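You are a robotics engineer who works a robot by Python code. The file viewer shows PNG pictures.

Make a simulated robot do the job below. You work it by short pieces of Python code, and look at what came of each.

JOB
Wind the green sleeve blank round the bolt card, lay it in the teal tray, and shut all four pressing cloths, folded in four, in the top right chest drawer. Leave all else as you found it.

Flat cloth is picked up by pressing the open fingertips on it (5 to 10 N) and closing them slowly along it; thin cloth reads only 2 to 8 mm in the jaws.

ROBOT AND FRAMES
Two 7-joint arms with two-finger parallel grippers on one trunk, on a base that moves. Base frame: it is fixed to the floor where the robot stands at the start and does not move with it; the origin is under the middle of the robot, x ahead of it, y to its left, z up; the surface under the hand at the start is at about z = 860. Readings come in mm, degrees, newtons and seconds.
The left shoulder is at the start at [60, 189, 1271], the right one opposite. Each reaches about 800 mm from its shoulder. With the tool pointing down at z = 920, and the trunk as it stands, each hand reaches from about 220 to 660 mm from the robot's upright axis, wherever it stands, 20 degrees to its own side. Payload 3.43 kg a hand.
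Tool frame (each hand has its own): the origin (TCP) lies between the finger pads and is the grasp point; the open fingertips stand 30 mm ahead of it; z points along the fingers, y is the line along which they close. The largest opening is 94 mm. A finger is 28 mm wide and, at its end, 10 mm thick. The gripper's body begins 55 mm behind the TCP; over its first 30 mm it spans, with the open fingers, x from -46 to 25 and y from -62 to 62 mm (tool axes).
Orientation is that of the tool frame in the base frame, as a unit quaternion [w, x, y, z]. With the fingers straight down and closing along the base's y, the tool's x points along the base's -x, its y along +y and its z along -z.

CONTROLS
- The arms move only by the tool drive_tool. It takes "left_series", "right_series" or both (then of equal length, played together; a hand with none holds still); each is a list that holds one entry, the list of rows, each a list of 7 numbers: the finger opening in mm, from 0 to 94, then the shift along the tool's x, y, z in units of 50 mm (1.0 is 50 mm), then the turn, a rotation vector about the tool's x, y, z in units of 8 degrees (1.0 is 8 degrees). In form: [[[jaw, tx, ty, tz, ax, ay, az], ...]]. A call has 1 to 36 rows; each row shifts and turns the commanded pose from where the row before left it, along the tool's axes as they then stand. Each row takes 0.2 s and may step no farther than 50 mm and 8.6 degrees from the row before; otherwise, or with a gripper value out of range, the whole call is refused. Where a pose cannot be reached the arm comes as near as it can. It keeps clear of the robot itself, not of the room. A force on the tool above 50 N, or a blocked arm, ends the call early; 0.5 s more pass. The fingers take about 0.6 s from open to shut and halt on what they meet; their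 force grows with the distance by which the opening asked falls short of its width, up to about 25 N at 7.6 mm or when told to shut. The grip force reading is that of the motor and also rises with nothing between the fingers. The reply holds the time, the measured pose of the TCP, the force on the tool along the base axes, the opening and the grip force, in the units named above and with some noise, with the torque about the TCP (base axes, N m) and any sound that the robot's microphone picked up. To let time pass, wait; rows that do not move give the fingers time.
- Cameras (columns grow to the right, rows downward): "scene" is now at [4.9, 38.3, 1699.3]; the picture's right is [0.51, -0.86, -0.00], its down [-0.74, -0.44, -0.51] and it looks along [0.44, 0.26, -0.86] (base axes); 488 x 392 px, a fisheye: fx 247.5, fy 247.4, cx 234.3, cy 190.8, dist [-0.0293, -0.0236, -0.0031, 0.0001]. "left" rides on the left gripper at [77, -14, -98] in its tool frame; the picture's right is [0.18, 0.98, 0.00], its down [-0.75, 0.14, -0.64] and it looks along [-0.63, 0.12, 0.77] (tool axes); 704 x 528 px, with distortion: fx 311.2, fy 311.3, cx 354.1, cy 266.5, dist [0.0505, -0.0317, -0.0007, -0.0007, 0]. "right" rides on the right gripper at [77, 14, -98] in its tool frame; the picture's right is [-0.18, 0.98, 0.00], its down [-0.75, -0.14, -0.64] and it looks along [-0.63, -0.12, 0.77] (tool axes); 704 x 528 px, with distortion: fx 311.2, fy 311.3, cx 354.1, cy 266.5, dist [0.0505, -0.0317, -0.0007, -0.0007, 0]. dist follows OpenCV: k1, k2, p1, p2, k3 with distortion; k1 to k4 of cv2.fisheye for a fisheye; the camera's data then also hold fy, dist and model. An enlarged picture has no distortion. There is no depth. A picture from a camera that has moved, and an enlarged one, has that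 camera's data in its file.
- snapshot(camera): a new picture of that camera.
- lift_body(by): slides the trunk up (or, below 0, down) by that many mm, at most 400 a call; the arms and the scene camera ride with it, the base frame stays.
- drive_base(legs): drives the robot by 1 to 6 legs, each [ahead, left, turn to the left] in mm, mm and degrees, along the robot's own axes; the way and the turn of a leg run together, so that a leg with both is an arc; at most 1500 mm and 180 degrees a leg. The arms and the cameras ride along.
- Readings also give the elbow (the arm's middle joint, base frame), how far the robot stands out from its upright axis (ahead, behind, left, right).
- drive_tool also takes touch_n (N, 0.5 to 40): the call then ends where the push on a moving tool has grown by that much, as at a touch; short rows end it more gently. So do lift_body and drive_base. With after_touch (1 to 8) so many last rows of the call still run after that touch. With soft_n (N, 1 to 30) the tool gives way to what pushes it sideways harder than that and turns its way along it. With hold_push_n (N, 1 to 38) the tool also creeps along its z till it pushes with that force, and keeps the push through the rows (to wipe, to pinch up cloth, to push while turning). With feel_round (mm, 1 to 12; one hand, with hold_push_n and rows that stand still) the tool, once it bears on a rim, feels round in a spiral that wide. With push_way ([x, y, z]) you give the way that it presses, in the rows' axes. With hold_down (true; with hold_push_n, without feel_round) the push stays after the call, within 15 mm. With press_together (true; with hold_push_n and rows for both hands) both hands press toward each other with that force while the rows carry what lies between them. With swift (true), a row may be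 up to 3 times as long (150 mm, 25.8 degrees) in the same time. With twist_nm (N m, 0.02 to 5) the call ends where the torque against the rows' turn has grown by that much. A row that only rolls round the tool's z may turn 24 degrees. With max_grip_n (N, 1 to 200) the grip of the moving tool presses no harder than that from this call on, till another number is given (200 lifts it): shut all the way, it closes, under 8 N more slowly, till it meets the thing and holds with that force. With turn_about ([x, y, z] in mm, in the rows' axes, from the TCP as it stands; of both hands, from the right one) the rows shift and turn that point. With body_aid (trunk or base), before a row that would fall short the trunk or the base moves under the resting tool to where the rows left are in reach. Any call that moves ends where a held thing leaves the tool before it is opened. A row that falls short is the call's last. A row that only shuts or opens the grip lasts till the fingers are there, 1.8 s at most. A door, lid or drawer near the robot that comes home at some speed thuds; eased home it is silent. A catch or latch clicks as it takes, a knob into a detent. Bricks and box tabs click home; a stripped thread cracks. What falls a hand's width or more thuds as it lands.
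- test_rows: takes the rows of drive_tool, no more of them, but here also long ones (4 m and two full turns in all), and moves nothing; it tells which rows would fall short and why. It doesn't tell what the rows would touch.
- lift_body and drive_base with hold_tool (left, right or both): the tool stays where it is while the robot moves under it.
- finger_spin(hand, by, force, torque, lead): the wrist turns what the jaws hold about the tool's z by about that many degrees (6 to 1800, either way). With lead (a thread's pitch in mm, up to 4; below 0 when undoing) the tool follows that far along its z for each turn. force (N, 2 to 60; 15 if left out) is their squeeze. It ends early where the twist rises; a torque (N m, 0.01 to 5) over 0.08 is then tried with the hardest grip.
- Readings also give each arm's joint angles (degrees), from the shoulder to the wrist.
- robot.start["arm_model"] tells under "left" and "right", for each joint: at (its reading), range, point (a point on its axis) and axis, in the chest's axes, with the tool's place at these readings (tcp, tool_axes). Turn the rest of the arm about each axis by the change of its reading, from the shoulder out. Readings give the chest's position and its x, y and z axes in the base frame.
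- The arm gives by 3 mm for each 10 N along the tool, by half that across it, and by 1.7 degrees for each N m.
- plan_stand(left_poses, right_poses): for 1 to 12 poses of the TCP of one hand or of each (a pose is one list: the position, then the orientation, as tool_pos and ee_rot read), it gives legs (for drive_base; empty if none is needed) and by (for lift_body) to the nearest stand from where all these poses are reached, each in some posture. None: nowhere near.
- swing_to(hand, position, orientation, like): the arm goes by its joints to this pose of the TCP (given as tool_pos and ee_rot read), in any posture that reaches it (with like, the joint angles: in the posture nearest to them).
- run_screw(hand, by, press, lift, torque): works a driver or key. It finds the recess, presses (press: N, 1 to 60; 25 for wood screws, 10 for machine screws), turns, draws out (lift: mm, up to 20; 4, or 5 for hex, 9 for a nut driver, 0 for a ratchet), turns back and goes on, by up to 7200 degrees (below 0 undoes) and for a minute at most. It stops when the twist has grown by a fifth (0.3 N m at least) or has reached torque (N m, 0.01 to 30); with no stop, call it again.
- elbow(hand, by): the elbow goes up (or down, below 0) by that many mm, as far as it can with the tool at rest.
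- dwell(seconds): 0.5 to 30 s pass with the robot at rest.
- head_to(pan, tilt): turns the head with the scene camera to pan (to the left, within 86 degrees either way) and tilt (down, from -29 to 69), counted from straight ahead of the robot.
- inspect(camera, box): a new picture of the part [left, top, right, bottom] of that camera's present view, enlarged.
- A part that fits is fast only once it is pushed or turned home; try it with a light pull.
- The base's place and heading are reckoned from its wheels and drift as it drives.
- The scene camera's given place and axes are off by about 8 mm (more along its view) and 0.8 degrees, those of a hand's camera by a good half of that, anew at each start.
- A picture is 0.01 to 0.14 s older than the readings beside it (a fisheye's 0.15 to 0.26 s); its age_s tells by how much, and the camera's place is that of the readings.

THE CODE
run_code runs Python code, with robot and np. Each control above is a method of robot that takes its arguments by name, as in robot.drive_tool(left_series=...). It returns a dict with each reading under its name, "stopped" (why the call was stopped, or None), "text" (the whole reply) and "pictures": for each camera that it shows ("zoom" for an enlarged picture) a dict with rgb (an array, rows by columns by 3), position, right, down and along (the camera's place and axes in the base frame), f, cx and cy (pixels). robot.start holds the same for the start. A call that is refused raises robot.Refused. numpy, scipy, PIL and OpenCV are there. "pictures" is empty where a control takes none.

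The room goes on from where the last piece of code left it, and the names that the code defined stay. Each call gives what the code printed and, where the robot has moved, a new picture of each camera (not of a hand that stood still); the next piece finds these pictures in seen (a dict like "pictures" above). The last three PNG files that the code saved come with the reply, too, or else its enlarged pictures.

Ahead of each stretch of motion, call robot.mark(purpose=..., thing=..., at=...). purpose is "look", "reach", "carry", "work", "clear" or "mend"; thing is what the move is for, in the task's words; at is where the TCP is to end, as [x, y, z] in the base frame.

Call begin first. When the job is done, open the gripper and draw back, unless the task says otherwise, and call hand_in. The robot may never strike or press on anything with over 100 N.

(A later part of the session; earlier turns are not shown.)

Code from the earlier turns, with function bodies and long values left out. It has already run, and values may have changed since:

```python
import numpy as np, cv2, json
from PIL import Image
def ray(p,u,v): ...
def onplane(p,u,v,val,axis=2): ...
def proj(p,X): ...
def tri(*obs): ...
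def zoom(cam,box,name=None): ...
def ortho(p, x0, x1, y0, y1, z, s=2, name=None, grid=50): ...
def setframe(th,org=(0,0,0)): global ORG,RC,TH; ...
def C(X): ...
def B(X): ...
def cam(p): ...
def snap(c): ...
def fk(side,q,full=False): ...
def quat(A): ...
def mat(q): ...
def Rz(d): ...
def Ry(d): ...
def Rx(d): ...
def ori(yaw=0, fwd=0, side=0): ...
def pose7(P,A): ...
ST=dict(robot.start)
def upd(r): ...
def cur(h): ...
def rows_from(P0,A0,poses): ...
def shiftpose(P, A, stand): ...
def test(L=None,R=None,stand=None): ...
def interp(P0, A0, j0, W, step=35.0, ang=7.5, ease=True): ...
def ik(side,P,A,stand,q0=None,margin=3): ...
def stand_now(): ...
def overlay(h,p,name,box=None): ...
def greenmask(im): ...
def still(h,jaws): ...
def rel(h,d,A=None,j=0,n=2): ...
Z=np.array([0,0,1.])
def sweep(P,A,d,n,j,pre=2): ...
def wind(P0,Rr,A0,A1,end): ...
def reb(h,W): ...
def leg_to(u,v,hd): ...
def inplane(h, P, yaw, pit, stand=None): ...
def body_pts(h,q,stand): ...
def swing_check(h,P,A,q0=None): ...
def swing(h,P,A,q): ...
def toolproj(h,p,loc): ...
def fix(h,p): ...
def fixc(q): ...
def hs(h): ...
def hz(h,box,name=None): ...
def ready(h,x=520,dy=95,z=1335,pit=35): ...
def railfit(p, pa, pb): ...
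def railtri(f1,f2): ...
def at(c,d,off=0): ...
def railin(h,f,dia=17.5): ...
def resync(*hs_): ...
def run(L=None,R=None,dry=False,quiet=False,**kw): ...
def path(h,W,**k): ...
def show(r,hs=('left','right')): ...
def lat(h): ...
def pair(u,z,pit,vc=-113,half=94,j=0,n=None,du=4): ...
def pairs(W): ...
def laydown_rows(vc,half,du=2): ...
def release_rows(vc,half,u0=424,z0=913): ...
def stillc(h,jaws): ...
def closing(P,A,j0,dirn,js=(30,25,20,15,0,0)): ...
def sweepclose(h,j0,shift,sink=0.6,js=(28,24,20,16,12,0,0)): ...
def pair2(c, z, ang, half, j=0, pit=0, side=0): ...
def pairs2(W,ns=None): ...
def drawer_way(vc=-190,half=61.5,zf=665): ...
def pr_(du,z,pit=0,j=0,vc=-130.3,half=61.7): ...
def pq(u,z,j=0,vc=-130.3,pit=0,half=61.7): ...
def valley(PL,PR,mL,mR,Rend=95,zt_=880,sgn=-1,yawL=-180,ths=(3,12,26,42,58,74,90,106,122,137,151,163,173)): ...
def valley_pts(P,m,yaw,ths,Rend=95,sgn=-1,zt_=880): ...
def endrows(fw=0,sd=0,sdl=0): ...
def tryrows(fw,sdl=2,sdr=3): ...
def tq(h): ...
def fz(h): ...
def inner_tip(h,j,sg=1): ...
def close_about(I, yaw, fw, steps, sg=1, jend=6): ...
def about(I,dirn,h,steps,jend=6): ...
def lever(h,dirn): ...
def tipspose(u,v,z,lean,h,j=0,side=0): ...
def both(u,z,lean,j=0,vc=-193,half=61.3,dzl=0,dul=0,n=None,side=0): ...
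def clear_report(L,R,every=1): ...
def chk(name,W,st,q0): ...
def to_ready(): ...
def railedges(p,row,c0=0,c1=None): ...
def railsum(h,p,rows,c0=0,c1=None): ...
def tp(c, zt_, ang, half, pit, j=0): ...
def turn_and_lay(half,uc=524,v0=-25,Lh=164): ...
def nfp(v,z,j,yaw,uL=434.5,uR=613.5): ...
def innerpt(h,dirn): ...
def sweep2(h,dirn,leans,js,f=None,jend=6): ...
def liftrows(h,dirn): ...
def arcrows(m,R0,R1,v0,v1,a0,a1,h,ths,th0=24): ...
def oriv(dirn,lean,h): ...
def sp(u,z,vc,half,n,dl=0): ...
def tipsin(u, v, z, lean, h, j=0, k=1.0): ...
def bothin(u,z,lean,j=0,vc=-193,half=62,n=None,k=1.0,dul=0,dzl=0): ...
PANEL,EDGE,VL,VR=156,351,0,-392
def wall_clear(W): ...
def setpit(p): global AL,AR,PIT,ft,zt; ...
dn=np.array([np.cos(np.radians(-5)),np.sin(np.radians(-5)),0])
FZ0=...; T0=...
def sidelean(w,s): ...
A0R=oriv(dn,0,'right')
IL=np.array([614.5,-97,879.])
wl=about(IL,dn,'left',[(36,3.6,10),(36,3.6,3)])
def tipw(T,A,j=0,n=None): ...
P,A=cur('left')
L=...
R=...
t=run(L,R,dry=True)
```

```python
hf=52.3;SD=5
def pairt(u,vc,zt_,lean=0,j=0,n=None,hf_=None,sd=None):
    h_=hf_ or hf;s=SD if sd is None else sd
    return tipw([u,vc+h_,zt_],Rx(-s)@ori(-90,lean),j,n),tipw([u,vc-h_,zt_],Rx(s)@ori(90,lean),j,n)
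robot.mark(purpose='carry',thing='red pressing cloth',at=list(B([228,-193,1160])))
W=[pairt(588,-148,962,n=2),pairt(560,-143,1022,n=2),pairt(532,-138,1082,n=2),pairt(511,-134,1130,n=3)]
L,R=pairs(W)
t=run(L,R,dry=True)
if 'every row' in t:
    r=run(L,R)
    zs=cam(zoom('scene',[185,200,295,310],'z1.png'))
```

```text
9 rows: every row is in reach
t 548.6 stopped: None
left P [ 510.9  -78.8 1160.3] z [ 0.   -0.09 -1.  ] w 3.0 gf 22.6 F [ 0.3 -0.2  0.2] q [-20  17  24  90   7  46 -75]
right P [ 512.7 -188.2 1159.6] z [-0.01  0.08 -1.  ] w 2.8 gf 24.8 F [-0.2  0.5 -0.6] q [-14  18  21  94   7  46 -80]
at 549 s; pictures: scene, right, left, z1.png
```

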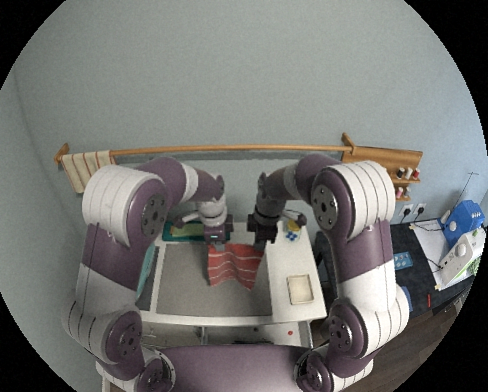

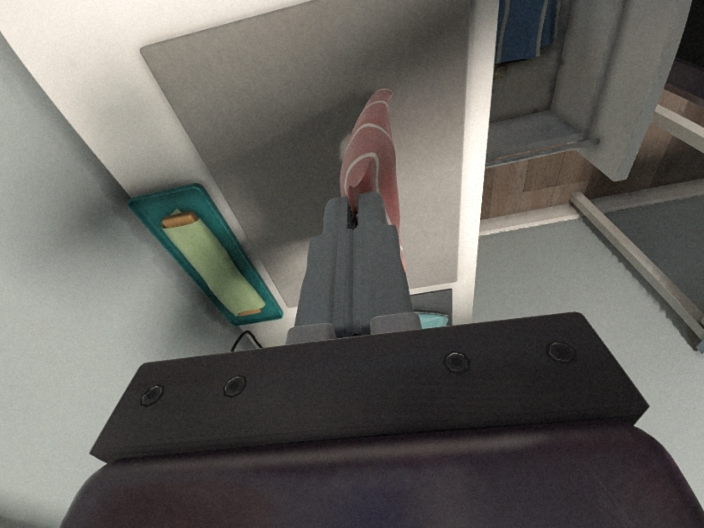

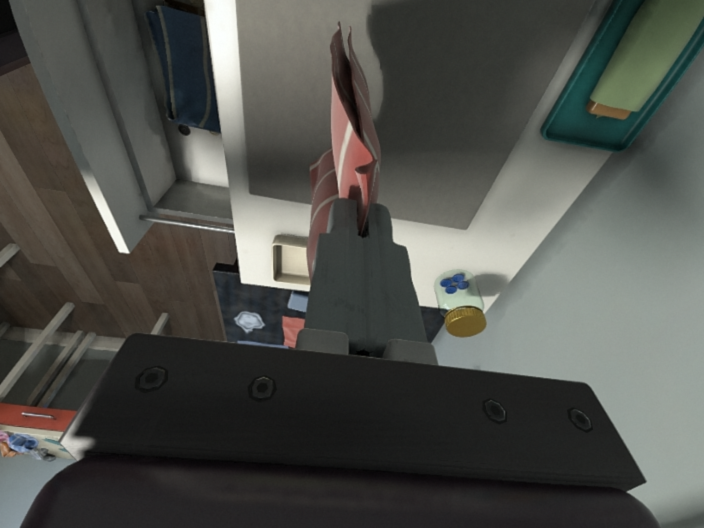

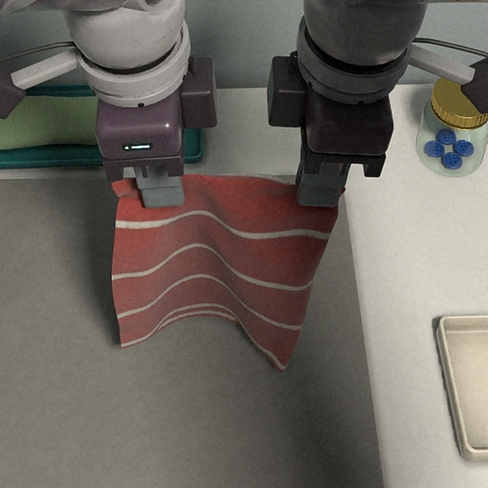

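```python
r=upd(robot.drive_base(legs=[leg_to(-214,-170,0)]));resync();show(r);print(stand_now())
zs=cam(zoom('scene',[170,225,320,345],'z1.png'))
pl0=hs('left');pr0=hs('right')
a=ortho(pl0,100,420,-450,50,875,1.5);b=ortho(pr0,100,420,-450,50,875,1.5);c=ortho(pl0,100,420,-450,50,688,1.5);d=ortho(pr0,100,420,-450,50,688,1.5)
Image.fromarray(np.vstack([np.hstack([a,b]),np.hstack([c,d])])).save('o.png');print(PANEL,EDGE,VL,VR)
```

```text
t 553.9 stopped: None
left P [ 223.5 -142.7 1160.8] z [ 0.   -0.09 -1.  ] w 3.0 gf 23.2 F [-0.2  0.   0.2] q [-20  17  24  90   7  46 -75]
right P [ 224.8 -251.8 1160. ] z [-0.01  0.08 -1.  ] w 2.8 gf 25.4 F [-0.2  0.5 -0.3] q [-14  18  21  95   7  46 -80]
(np.float64(-218.4), np.float64(-175.7), np.float64(-0.4), 1271.9)
156 351 0 -392
at 556 s; pictures: scene, right, left, z1.png, o.png
```

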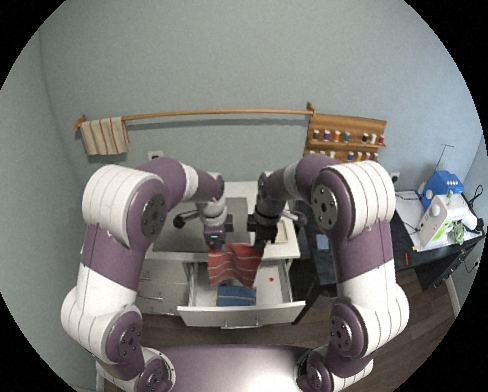

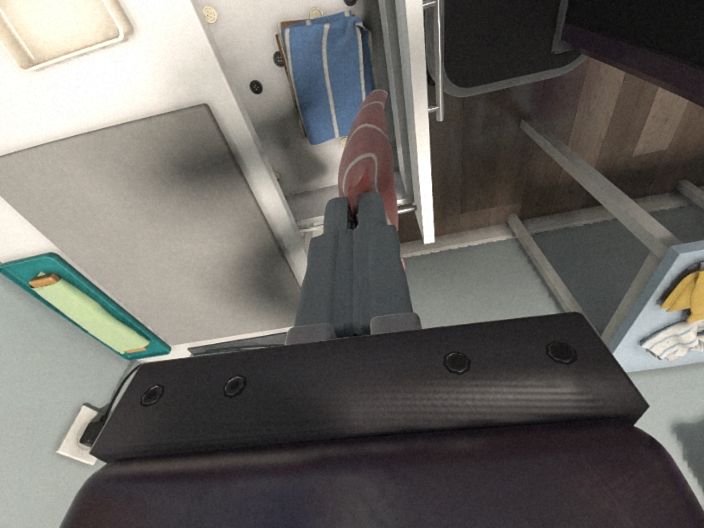

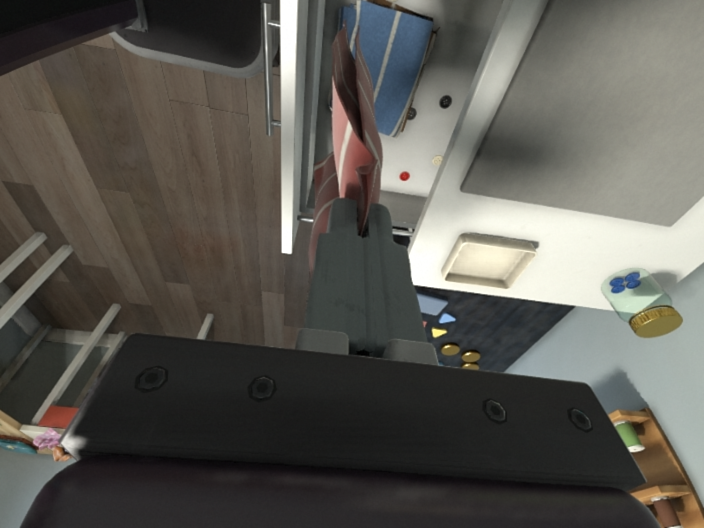

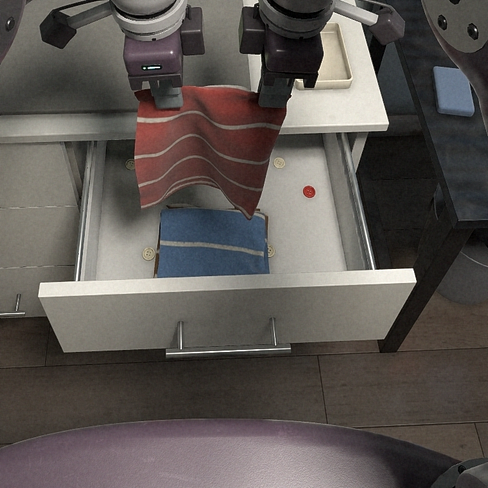

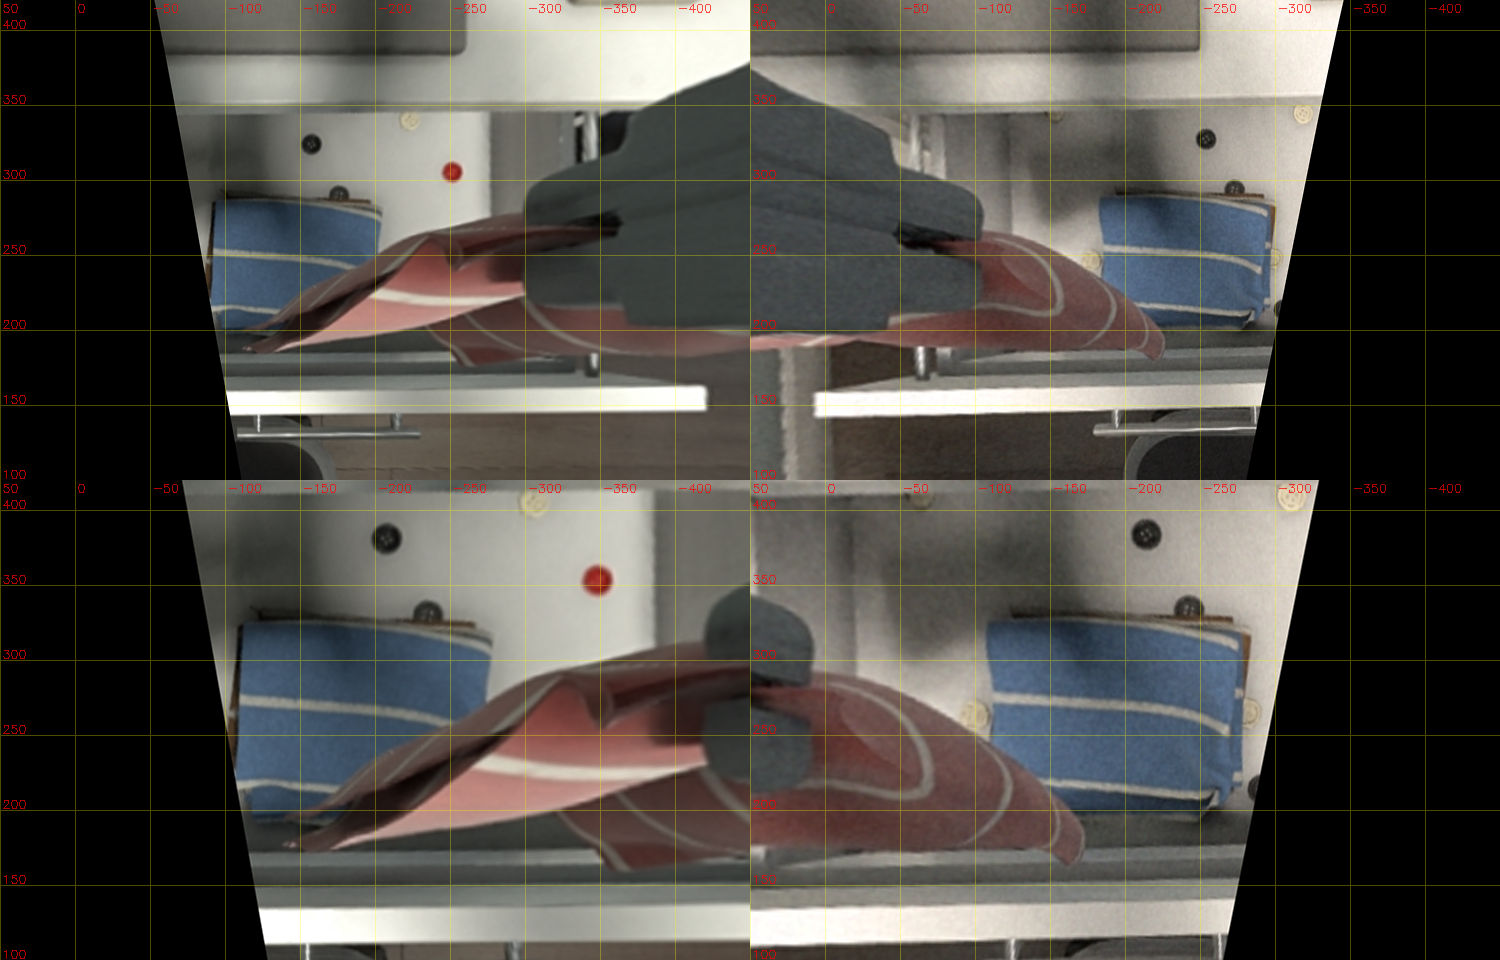

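```python
zl=hz('left',[290,0,410,120],'l.png');zr=hz('right',[320,70,440,190],'r.png')
zs=cam(zoom('scene',[200,235,275,300],'z1.png'))
print(stand_now(),[cur(h)[0].round(1) for h in('left','right')])
```

```text
(np.float64(-218.4), np.float64(-175.7), np.float64(-0.4), 1271.9) [array([ 223.5, -142.7, 1160.8]), array([ 224.8, -251.8, 1160. ])]
at 557 s; pictures: l.png, r.png, z1.png
```

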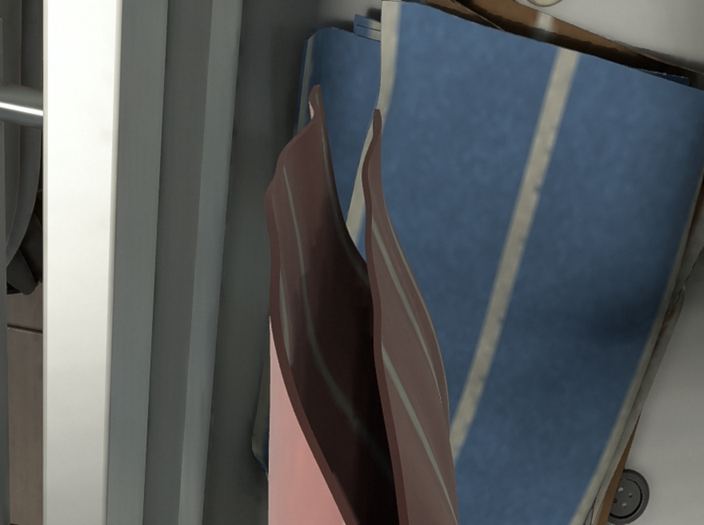

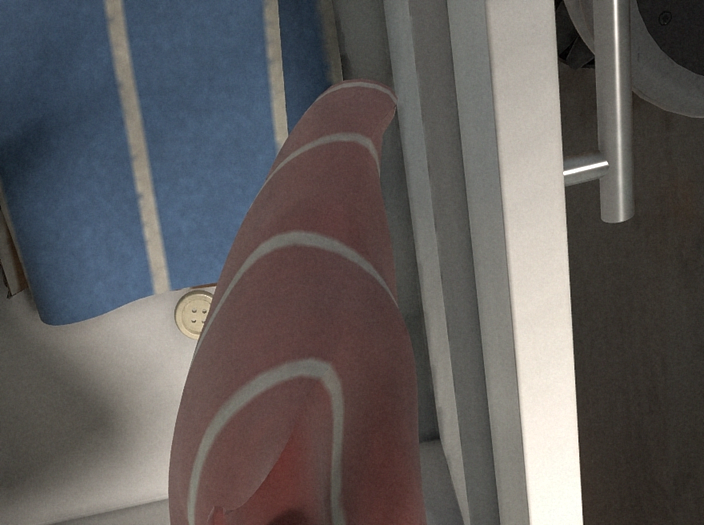

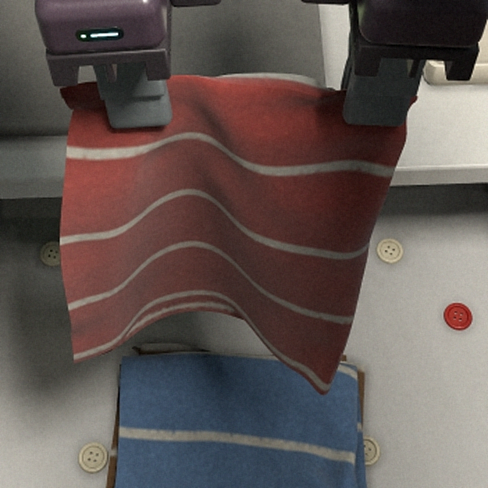

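```python
print('L corner',tri((zs,75,361),(zl,317,87)),'R corner',tri((zs,326,393),(zr,392,95)))
for z in(912,925): print('mid',onplane(zs,195,310,z).round(),onplane(zs,195,291,z+10).round())
print('panel',onplane(zl,113,200,837).round(1),onplane(zr,488,100,837).round(1),'wall top',onplane(zl,222,200,760).round(1),onplane(zr,395,30,760).round(1))
print('blue top corner',tri((zl,400,1),(zs,120,480)) if False else '', onplane(zl,385,5,690).round(), onplane(zl,316,30,678).round())
def both2(u,z,lean,j=0,vc=-197,half=54,n=None,k=1.0,sd=5,dul=0,dzl=0):
    out=[]
    for h,s in(('left',1),('right',-1)):
        T=np.array([u+(dul if s>0 else 0),vc+s*half,z+(dzl if s>0 else 0)],float)
        P,A,_=tipsin(*T,lean,h,j,k);A=Rx(-s*sd)@A
        out.append(tipw(T,A,j,n))
    return tuple(out)
W=[both2(230,1010,0),both2(228,915,0,sd=4),both2(228,893,0,sd=4),both2(246,866,5,sd=3),both2(282,830,14,sd=2),both2(319,797,23,sd=0),both2(316,788,21,sd=0),both2(303,779,17,sd=1),both2(286,768,11,sd=2),both2(268,750,5,sd=3),both2(256,727,0,sd=4),both2(250,707,-4,sd=4)]
L,R=pairs(W);run(L,R,dry=True);clear_report(L,R);print(wall_clear(L),wall_clear(R))
```

```text
L corner (array([201.4, -97.8, 923.8]), [3.5, 3.5]) R corner (array([ 189. , -232.7,  909.7]), [2.0, 2.0])
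mid [ 235. -161.  912.] [ 242. -161.  922.]
mid [ 229. -161.  925.] [ 235. -161.  935.]
panel [ 154.9 -143.4  837. ] [ 159.5 -202.6  837. ] wall top [ 176.1 -153.9  760. ] [ 176.8 -204.3  760. ]
blue top corner  [ 216. -109.  690.] [ 195. -120.  678.]
19 rows: every row is in reach
left clear panel,top,rails [ 38.  12. 114.] q [-19  20  26  89   7  42 -76] [-18  55  38  68  16   9 -86] [-18  93  25  31   7  33 -77] J6 min -3
right clear panel,top,rails [ 38.  12. 111.] q [-14  21  23  94   7  42 -81] [-14  54  38  71  19   8 -95] [-14  90  35  25   7  34 -82] J6 min 0
37.1 37.2
at 557 s; pictures: scene
```

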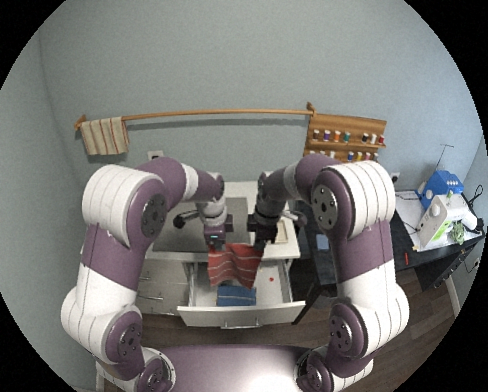

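```python
VC=-203
W=[both2(234,1062,0,vc=VC,n=2),both2(232,976,0,vc=VC,n=3,sd=4),both2(216,925,0,vc=VC,n=2,sd=4),both2(217,900,0,vc=VC,n=2,sd=4),both2(241,871,5,vc=VC,n=2,sd=3),both2(280,833,13,vc=VC,n=3,sd=1),both2(318,799,21.5,vc=VC,n=3,sd=0)]
L,R=pairs(W);t=run(L,R,dry=True);clear_report(L,R)
st=stand_now()
for h,Wd in(('left',L),('right',R)):
    q=np.array(ST[h+'_joint angles'])
    for w in Wd[-7:]:
        q,e,ea=ik(h,w[0],w[1],st,q);print(h,q.round().astype(int),end=' | ')
    print()
```

```text
17 rows: every row is in reach
left clear panel,top,rails [ 73.  21. 135.] q [-19  22  26  88   7  42 -76] [-21  45  36  78  11  20 -80] [-18  68  35  57  -2  -2 -69] J6 min -2
right clear panel,top,rails [ 72.  23. 121.] q [-14  22  23  93   7  41 -82] [-14  45  34  83  13  17 -89] [-13  69  31  65   0  -6 -78] J6 min -6
left [-20  50  37  73  13  14 -82] | left [-20  53  37  71  12  11 -82] | left [-19  56  36  68  12   9 -81] | left [-19  59  36  66  11   6 -81] | left [-19  62  37  62  12   3 -82] | left [-19  64  39  57  13   2 -84] | left [-18  68  35  57  -2  -2 -69] | 
right [-14  49  37  77  15  12 -91] | right [-14  52  37  74  15   9 -92] | right [-14  55  37  72  16   6 -92] | right [-14  57  37  69  16   4 -93] | right [-13  58  42  62  18   2 -95] | right [-13  66  32  67  -5  -3 -72] | right [-13  69  31  64   0  -6 -78] |
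at 557 s; pictures: scene
```

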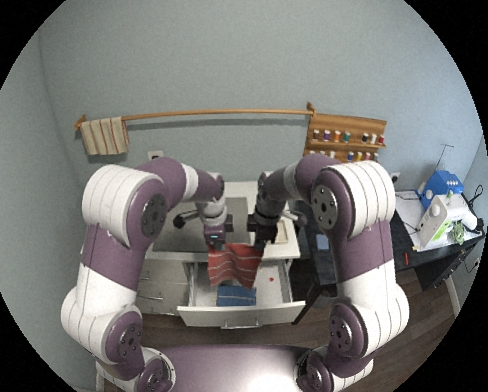

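```python
W[-2]=both2(280,833,11,vc=VC,n=3,sd=2);W[-1]=both2(318,799,18,vc=VC,n=3,sd=0)
L,R=pairs(W);t=run(L,R,dry=True);clear_report(L,R)
robot.mark(purpose='work',thing='red pressing cloth (second fold, in the drawer)',at=list(B([310,-203,828])))
if 'every row' in t:
    r=run(L,R)
    zs=cam(zoom('scene',[195,255,285,325],'z1.png'))
    zl=hz('left',[120,0,460,255],'l.png');zr=hz('right',[260,0,600,255],'r.png')
```

```text
17 rows: every row is in reach
left clear panel,top,rails [ 77.  18. 135.] q [-19  22  26  88   7  42 -76] [-21  45  36  78  11  20 -80] [-18  71  30  58   1   4 -72] J6 min 4
right clear panel,top,rails [ 77.  20. 121.] q [-14  22  23  93   7  41 -82] [-14  45  34  83  13  17 -89] [-13  71  27  65  16   0 -93] J6 min 0
t 560.7 stopped: None
left P [ 309.9 -146.   826.6] z [ 0.29 -0.1  -0.95] w 3.0 gf 23.5 F [ 0.2 -0.4 -0.1] q [-19  70  30  59   2   3 -74]
right P [ 309.6 -258.6  827.3] z [ 0.3   0.07 -0.95] w 2.8 gf 25.2 F [-0.7 -0.6 -0.5] q [-13  67  35  59  18   1 -95]
at 561 s; pictures: scene, right, left, z1.png, l.png, r.png
```

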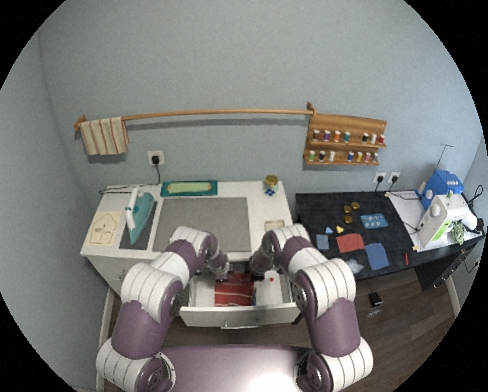

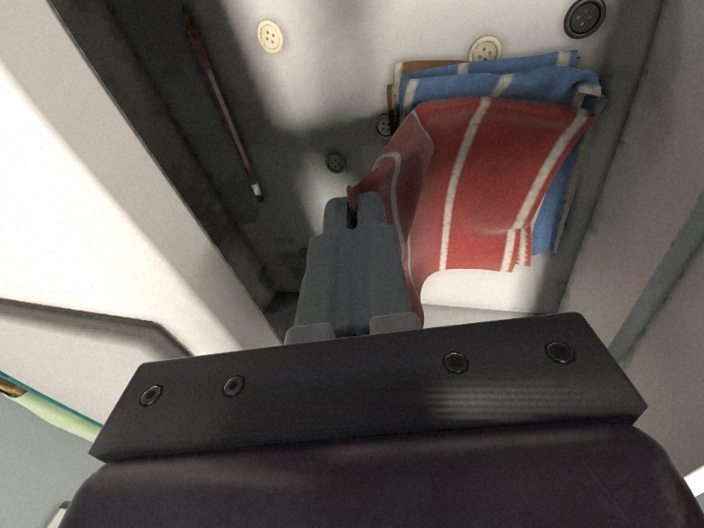

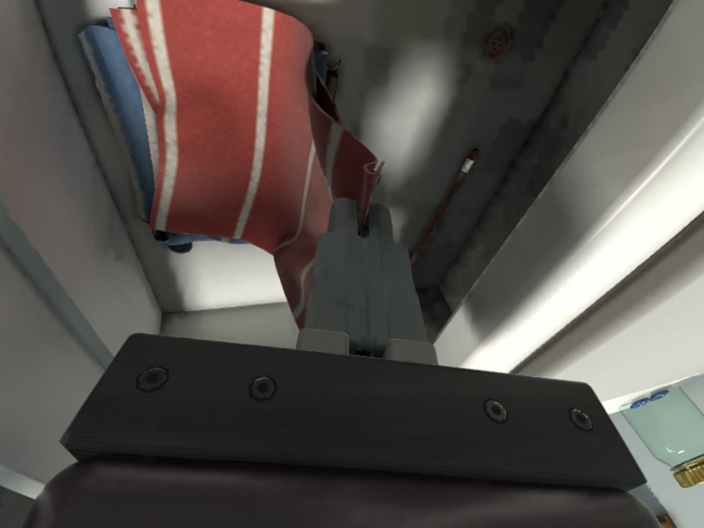

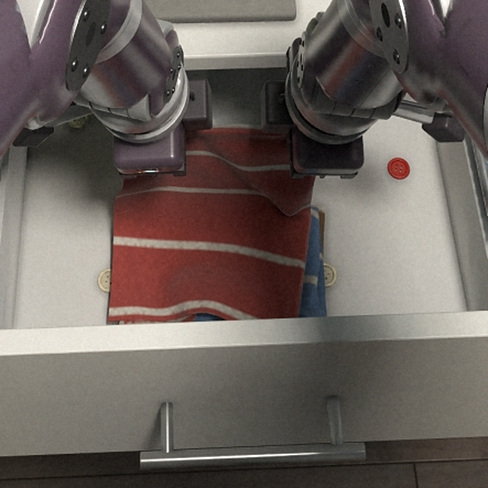

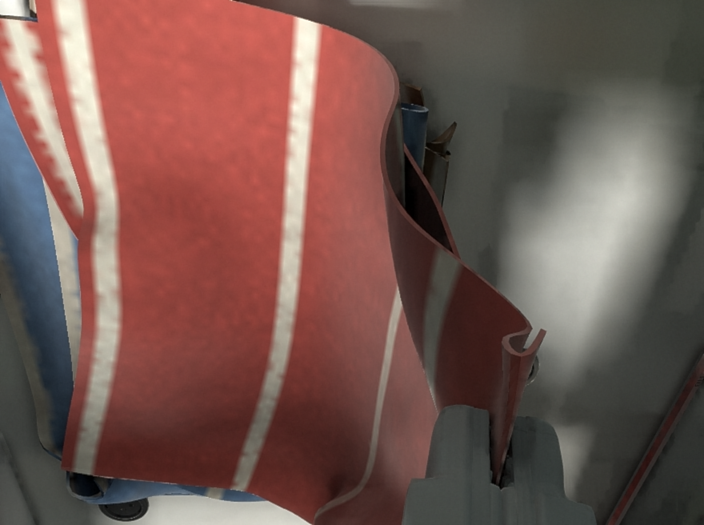

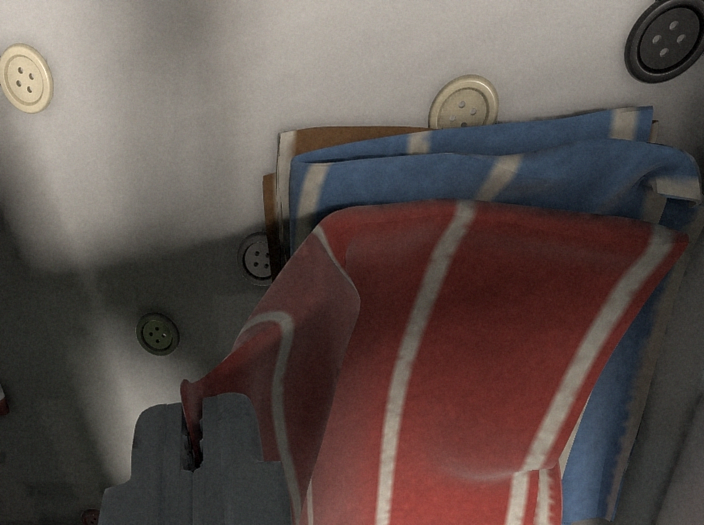

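```python
pl0=hs('left');pr0=hs('right')
a=ortho(pl0,160,380,-320,-60,697,2.5,grid=25);b=ortho(pr0,160,380,-320,-60,697,2.5,grid=25)
Image.fromarray(np.hstack([a,b])).save('o.png')
print('crest near corner',tri((pl0,150,226),(pr0,596,117)))
print('stripe2 crest',tri((pl0,238,237),(pr0,487,98)),'stripe2 hem',tri((pl0,269,9),(pr0,443,270)))
print('stripe1 hem',tri((pl0,152,0),(pr0,505,270)))
print('stripe3 crest',tri((pl0,275,252),(pr0,413,110)))
```

```text
crest near corner (array([ 200.7, -243.9,  685.8]), [1.5, 1.5])
stripe2 crest (array([ 263.2, -260.6,  683. ]), [0.9, 0.9]) stripe2 hem (array([290.1, -95.8, 678.3]), [0.5, 0.5])
stripe1 hem (array([ 232.2, -101.2,  678.2]), [1.0, 1.0])
stripe3 crest (array([ 300.1, -264.8,  701.6]), [7.5, 7.5])
at 561 s; pictures: o.png
```

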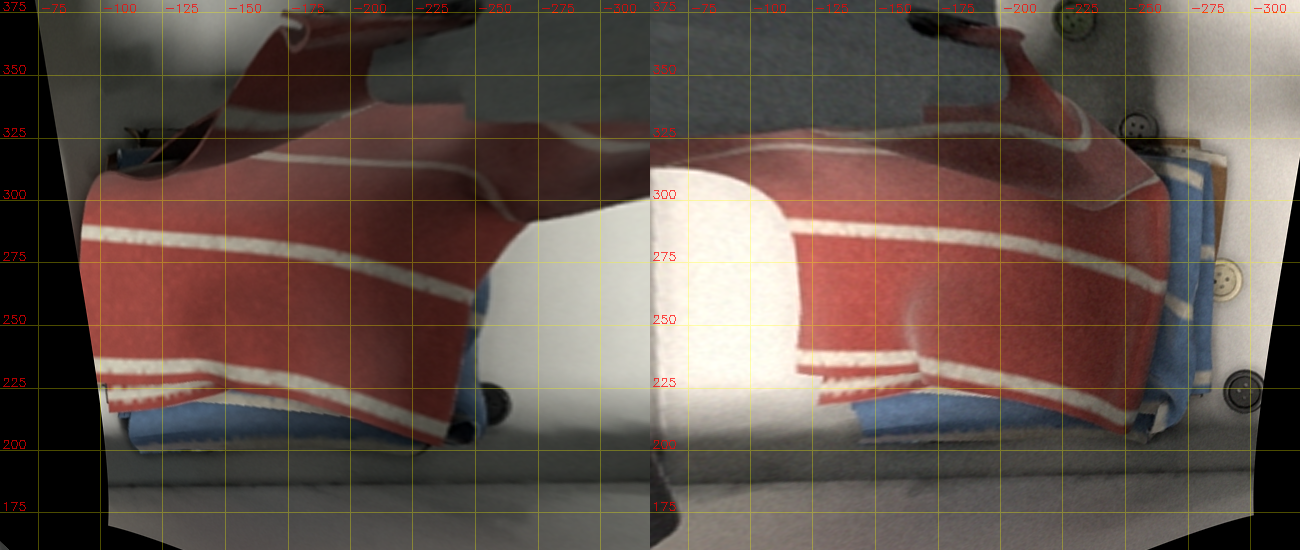

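```python
W=[both2(315,787,18,vc=-200,n=1,sd=0,dul=1),both2(302,778,16.5,vc=-198,n=1,sd=1,dul=3),both2(284,766,11.5,vc=-195,n=2,sd=2,dul=6,half=53.7),both2(266,748,6,vc=-193,n=2,sd=3,dul=9,half=53.5),both2(252,724,1,vc=-191,n=2,sd=4,dul=11,half=53.3),both2(245,703,-3,vc=-190,n=2,sd=4,dul=12,half=53.3,dzl=-2)]
L,R=pairs(W);t=run(L,R,dry=True);clear_report(L,R);print(wall_clear(L),wall_clear(R))
for i in range(len(L)): clear_report(L[i:i+1],R[i:i+1]) if False else None
```

```text
10 rows: every row is in reach
left clear panel,top,rails [43.  8. 31.] q [-18  73  29  57   1   3 -73] [-17  79  32  46  11  17 -82] [-17  97  20  34   7  32 -79] J6 min 3
right clear panel,top,rails [31. 10. 43.] q [-14  69  36  55  -1   2 -76] [-14  74  41  43  11  16 -87] [-15  90  29  34   8  29 -82] J6 min 2
34.5 29.7
at 561 s; pictures: scene
```

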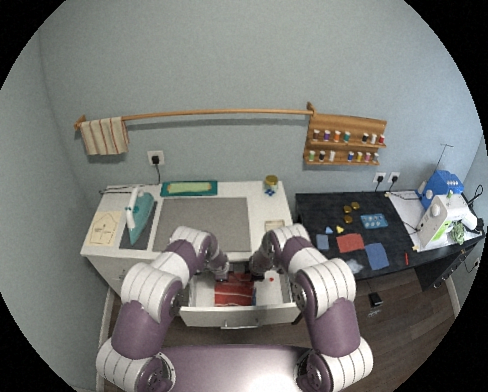

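```python
robot.mark(purpose='work',thing='red pressing cloth (second fold, in the drawer)',at=list(B([252,-190,733])))
r=run(L,R)
pl0=hs('left');pr0=hs('right')
a=ortho(pl0,160,380,-320,-60,692,2.5,grid=25);b=ortho(pr0,160,380,-320,-60,692,2.5,grid=25)
Image.fromarray(np.hstack([a,b])).save('o.png')
```

```text
t 564.0 stopped: None
left P [ 261.1 -135.2  730.5] z [-0.05 -0.05 -1.  ] w 3.0 gf 23.3 F [ 0.1 -0.3 -0.1] q [-18  96  19  37   7  30 -78]
right P [ 248.  -244.8  732.8] z [-0.05  0.06 -1.  ] w 2.8 gf 25.0 F [0.1 0.6 0.3] q [-15  91  24  42   9  26 -84]
at 564 s; pictures: scene, right, left, o.png
```

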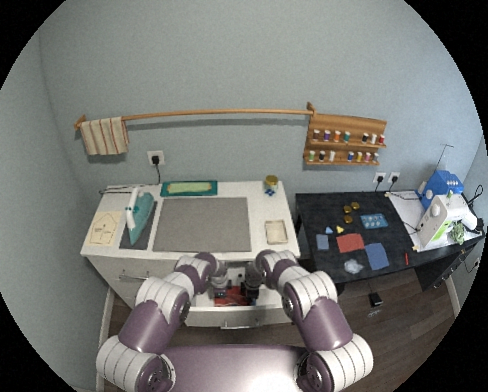

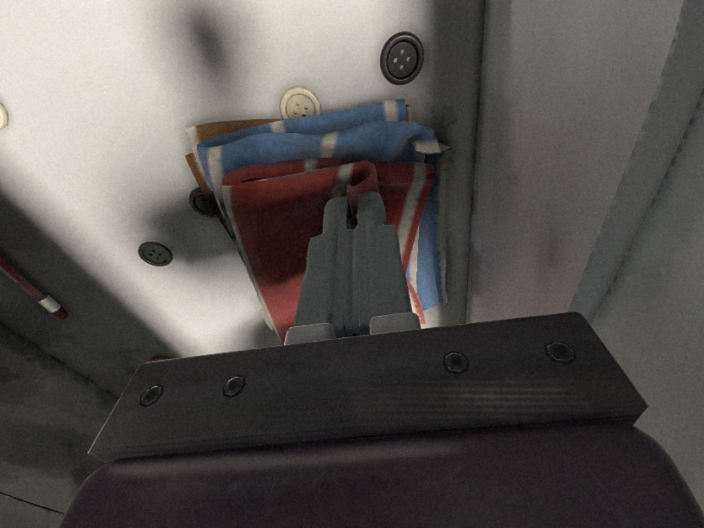

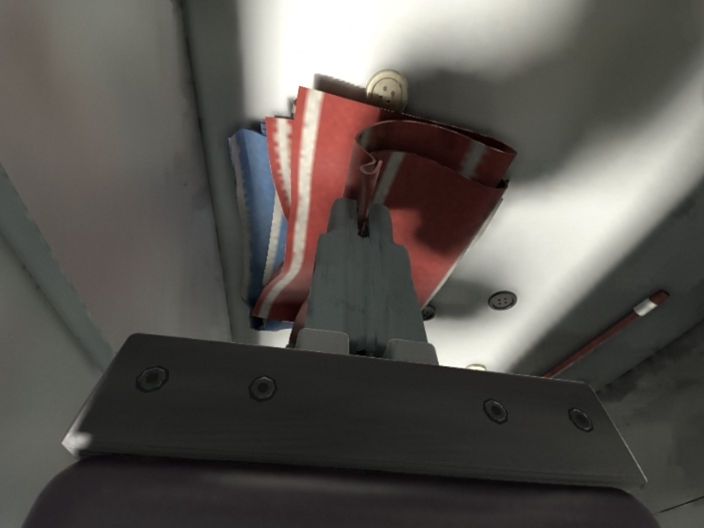

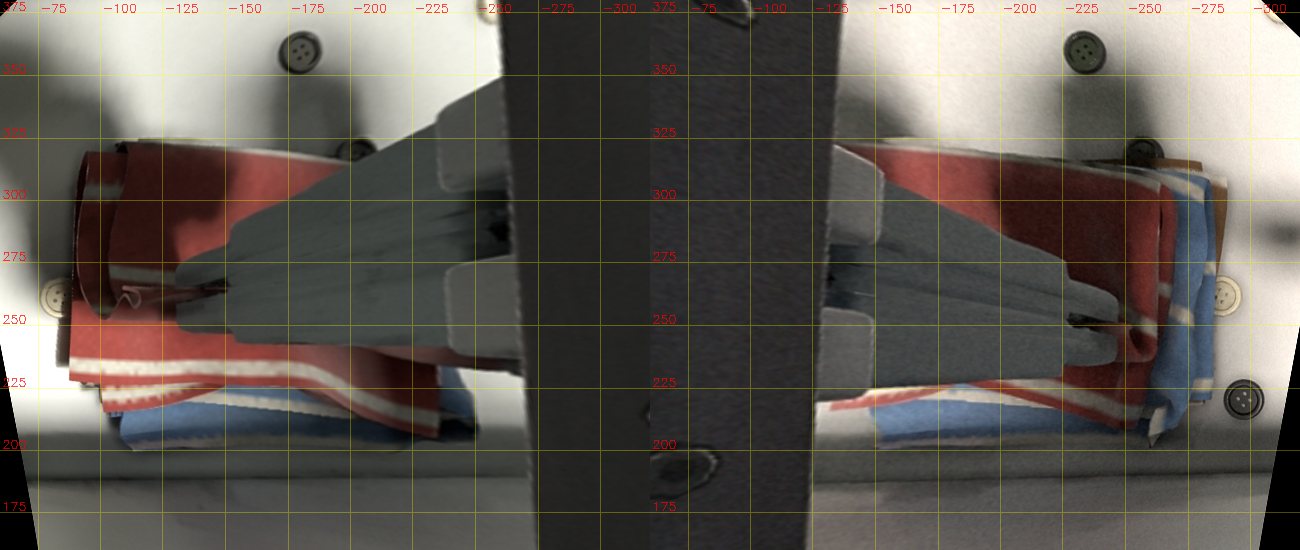

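```python
kw=dict(vc=-190,half=53.3,k=0.5,sd=4,n=1)
W=[both2(233,697,-6,0,dul=9,dzl=-2,**kw),both2(231,692,-7,15,dul=9,dzl=-2,**kw),both2(226,689.5,-9,15,dul=8,dzl=-2,**kw),both2(221,689.5,-10.5,15,dul=6,dzl=-2,**kw),both2(217,691,-12,15,dul=4,dzl=-2,**kw),both2(217,712,-11,15,dul=3,**kw),both2(228,746,-8,20,**kw),both2(242,787,-3,26,**kw),both2(250,828,0,30,**kw)]
L,R=pairs(W);t=run(L,R,dry=True);clear_report(L,R);print(wall_clear(L),wall_clear(R))
```

```text
9 rows: every row is in reach
left clear panel,top,rails [19. 34. 31.] q [-17  99  17  35   8  34 -79] [-18 104  13  32   8  42 -78] [-18  62  32  64  11  21 -82] J6 min 21
right clear panel,top,rails [16. 42. 43.] q [-15  94  21  40   9  30 -83] [-15 100  16  36   8  39 -82] [-15  62  32  65  11  20 -86] J6 min 20
20.0 19.9
at 564 s; pictures: scene
```

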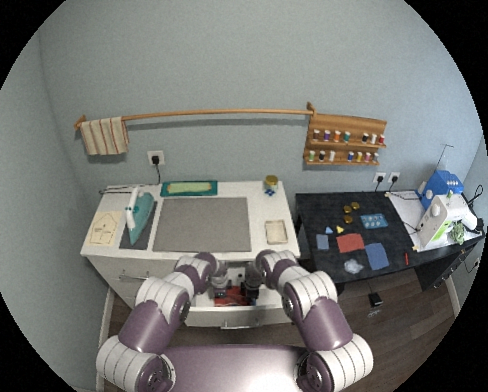

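```python
robot.mark(purpose='clear',thing='red pressing cloth',at=list(B([250,-190,858])))
r=run(L,R)
pl0=hs('left');pr0=hs('right')
a=ortho(pl0,160,380,-320,-60,690,2.5,grid=25);b=ortho(pr0,160,380,-320,-60,690,2.5,grid=25)
Image.fromarray(np.hstack([a,b])).save('o.png')
zl=hz('left',[200,0,500,220],'l.png');zr=hz('right',[220,0,520,220],'r.png')
```

```text
t 566.9 stopped: None
left P [ 248.6 -134.2  857.6] z [-0.01 -0.07 -1.  ] w 30.2 gf 0.1 F [0. 0. 0.] q [-18  61  34  64  11  21 -82]
right P [ 250.2 -245.2  857.4] z [-0.    0.07 -1.  ] w 30.0 gf 0.1 F [-0.4  0.6 -0.1] q [-15  60  34  65  11  20 -86]
at 567 s; pictures: scene, right, left, o.png, l.png, r.png
```

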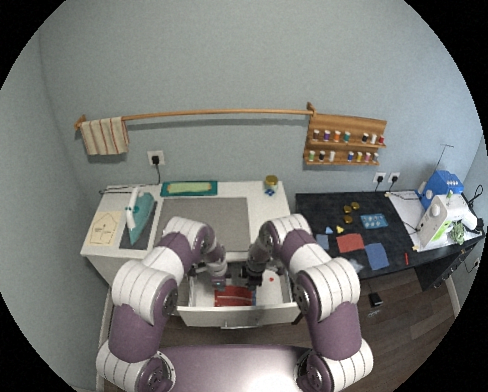

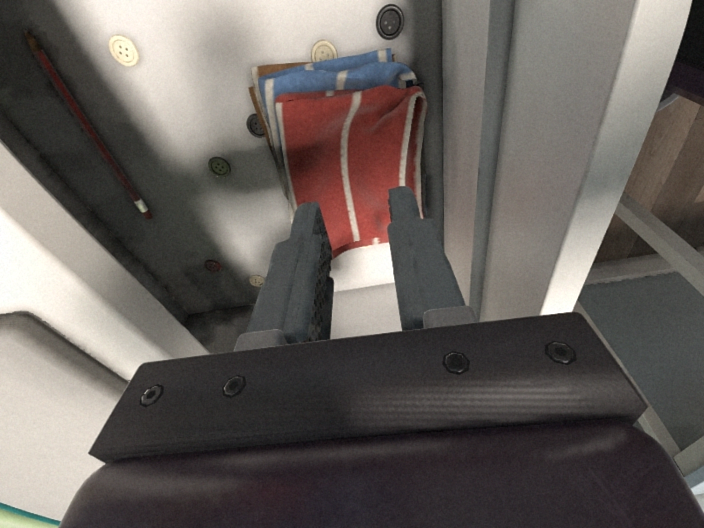

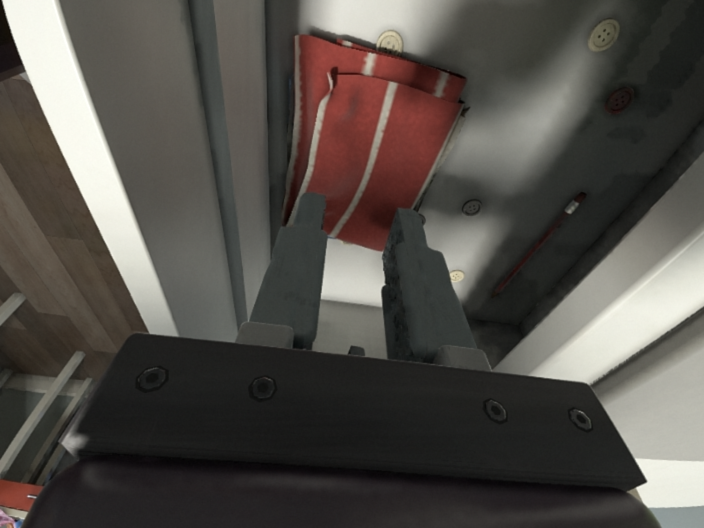

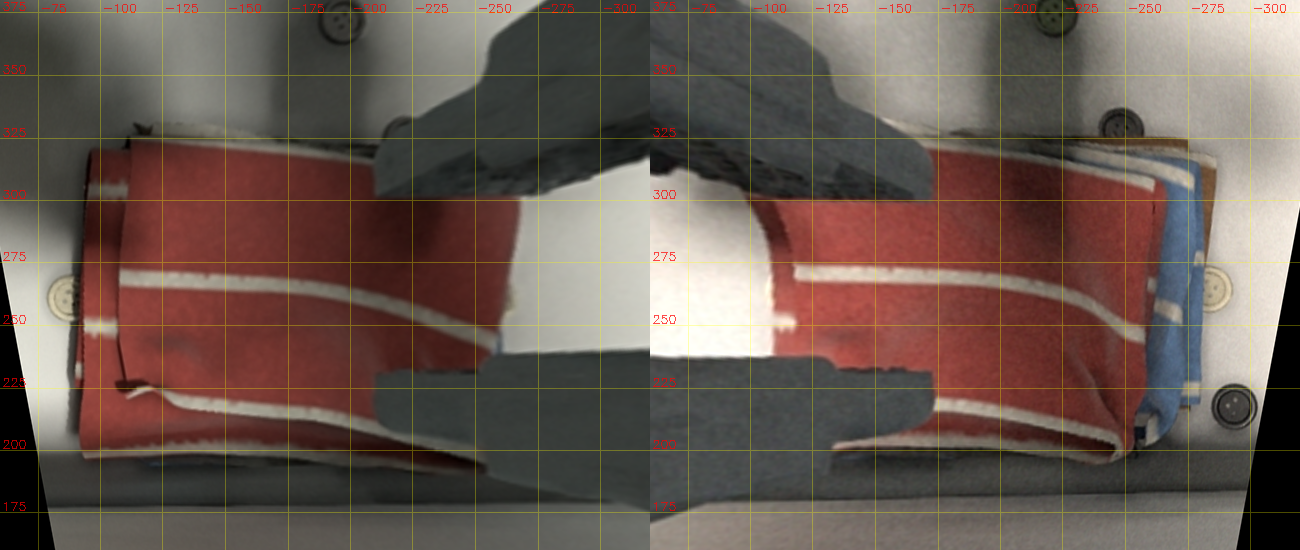

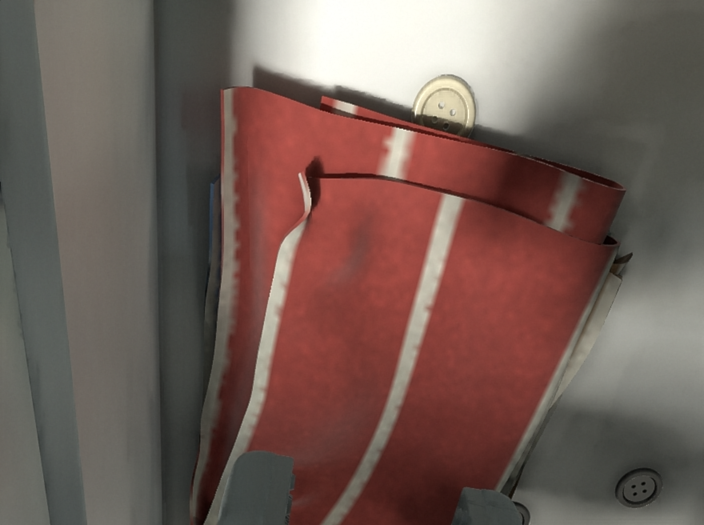

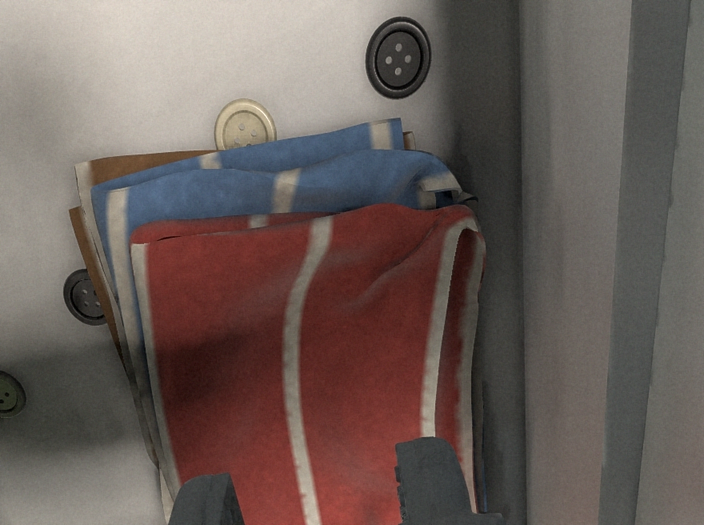

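```python
robot.mark(purpose='reach',thing='cream pressing cloth',at=list(B([740,418,1330])))
L,R=to_ready();t=run(L,R,dry=True)
if 'every row' in t:
    r=run(L,R)
    zs=cam(zoom('scene',[65,95,150,175],'z1.png'))
    z2=cam(zoom('scene',[20,230,180,390],'z2.png'))
    pr0=hs('right')
```

```text
14 rows: every row is in reach
t 570.3 stopped: None
left P [ 303.9  -84.3 1334.6] z [ 0.57 -0.01 -0.82] w 46.2 gf 0.0 F [ 0.6 -0.   0.1] q [-15   0  21  89 -14  37 -67]
right P [ 302.  -275.  1334.3] z [ 0.57 -0.   -0.82] w 46.0 gf 0.0 F [-1.7 -2.   0. ] q [-15   0  21  90 -15  36 -66]
at 570 s; pictures: scene, right, left, z1.png, z2.png
```

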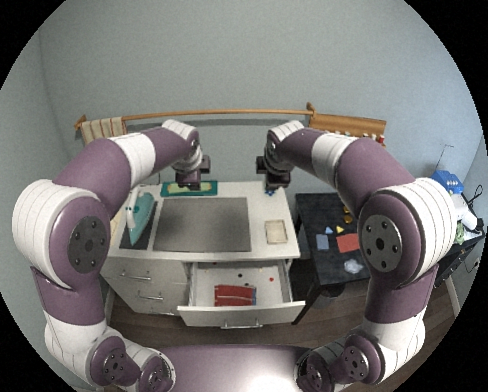

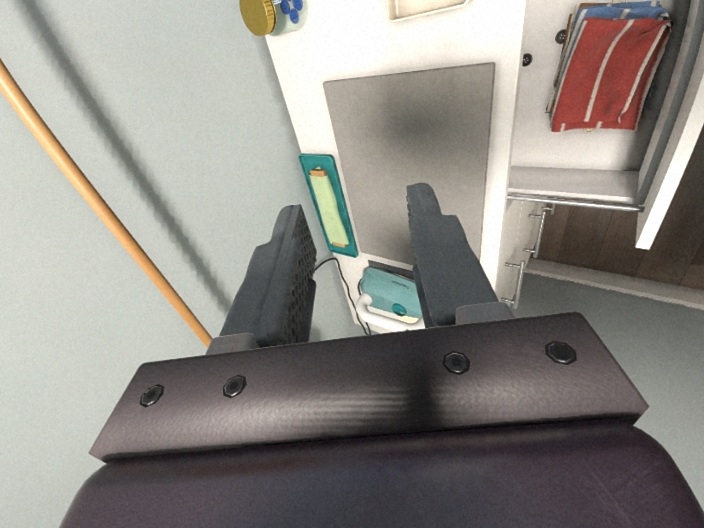

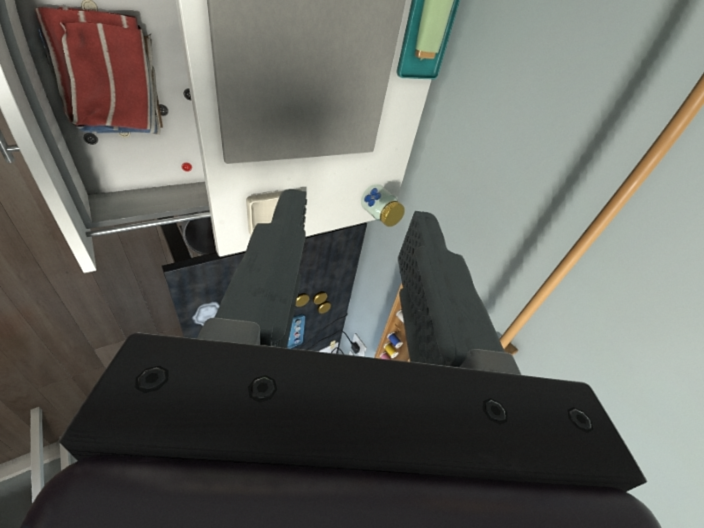

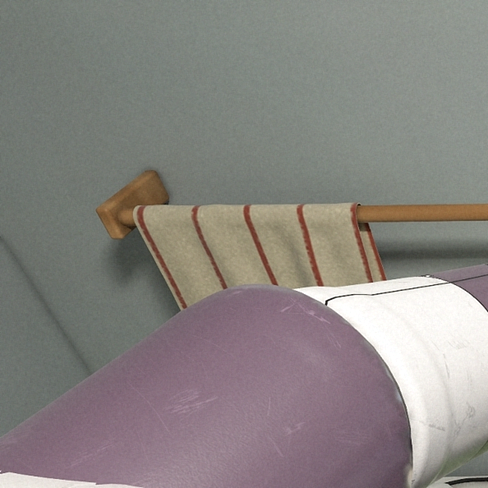

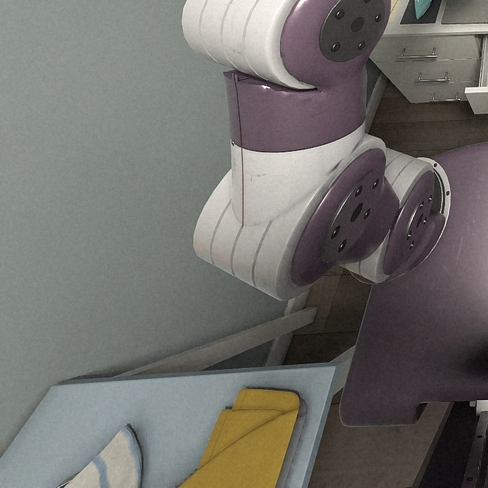

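```python
print('foot',onplane(z2,315,313,0).round())
for z in(750,800,850,900): print(z,onplane(z2,52,386,z).round(),onplane(z2,336,366,z).round(),onplane(z2,307,486,z).round())
print('skirting',onplane(z2,283,365,0).round(),onplane(z2,385,80,0).round())
print('cream',onplane(zs,135,212,760,0).round(),onplane(zs,356,212,760,0).round(),stand_now())
z3=cam(zoom('scene',[80,300,200,392],'z1.png'))
```

```text
foot [-400.  686.    0.]
750 [-390.  790.  750.] [-370.  227.  750.] [-482.  214.  750.]
800 [-379.  740.  800.] [-361.  206.  800.] [-466.  194.  800.]
850 [-368.  691.  850.] [-351.  186.  850.] [-451.  174.  850.]
900 [-358.  641.  900.] [-342.  165.  900.] [-436.  154.  900.]
skirting [-511.  733.    0.] [510. 791.   0.]
cream [ 760.  565. 1307.] [ 760.  318. 1307.] (np.float64(-218.4), np.float64(-175.7), np.float64(-0.4), 1271.8)
at 570 s; pictures: z1.png
```

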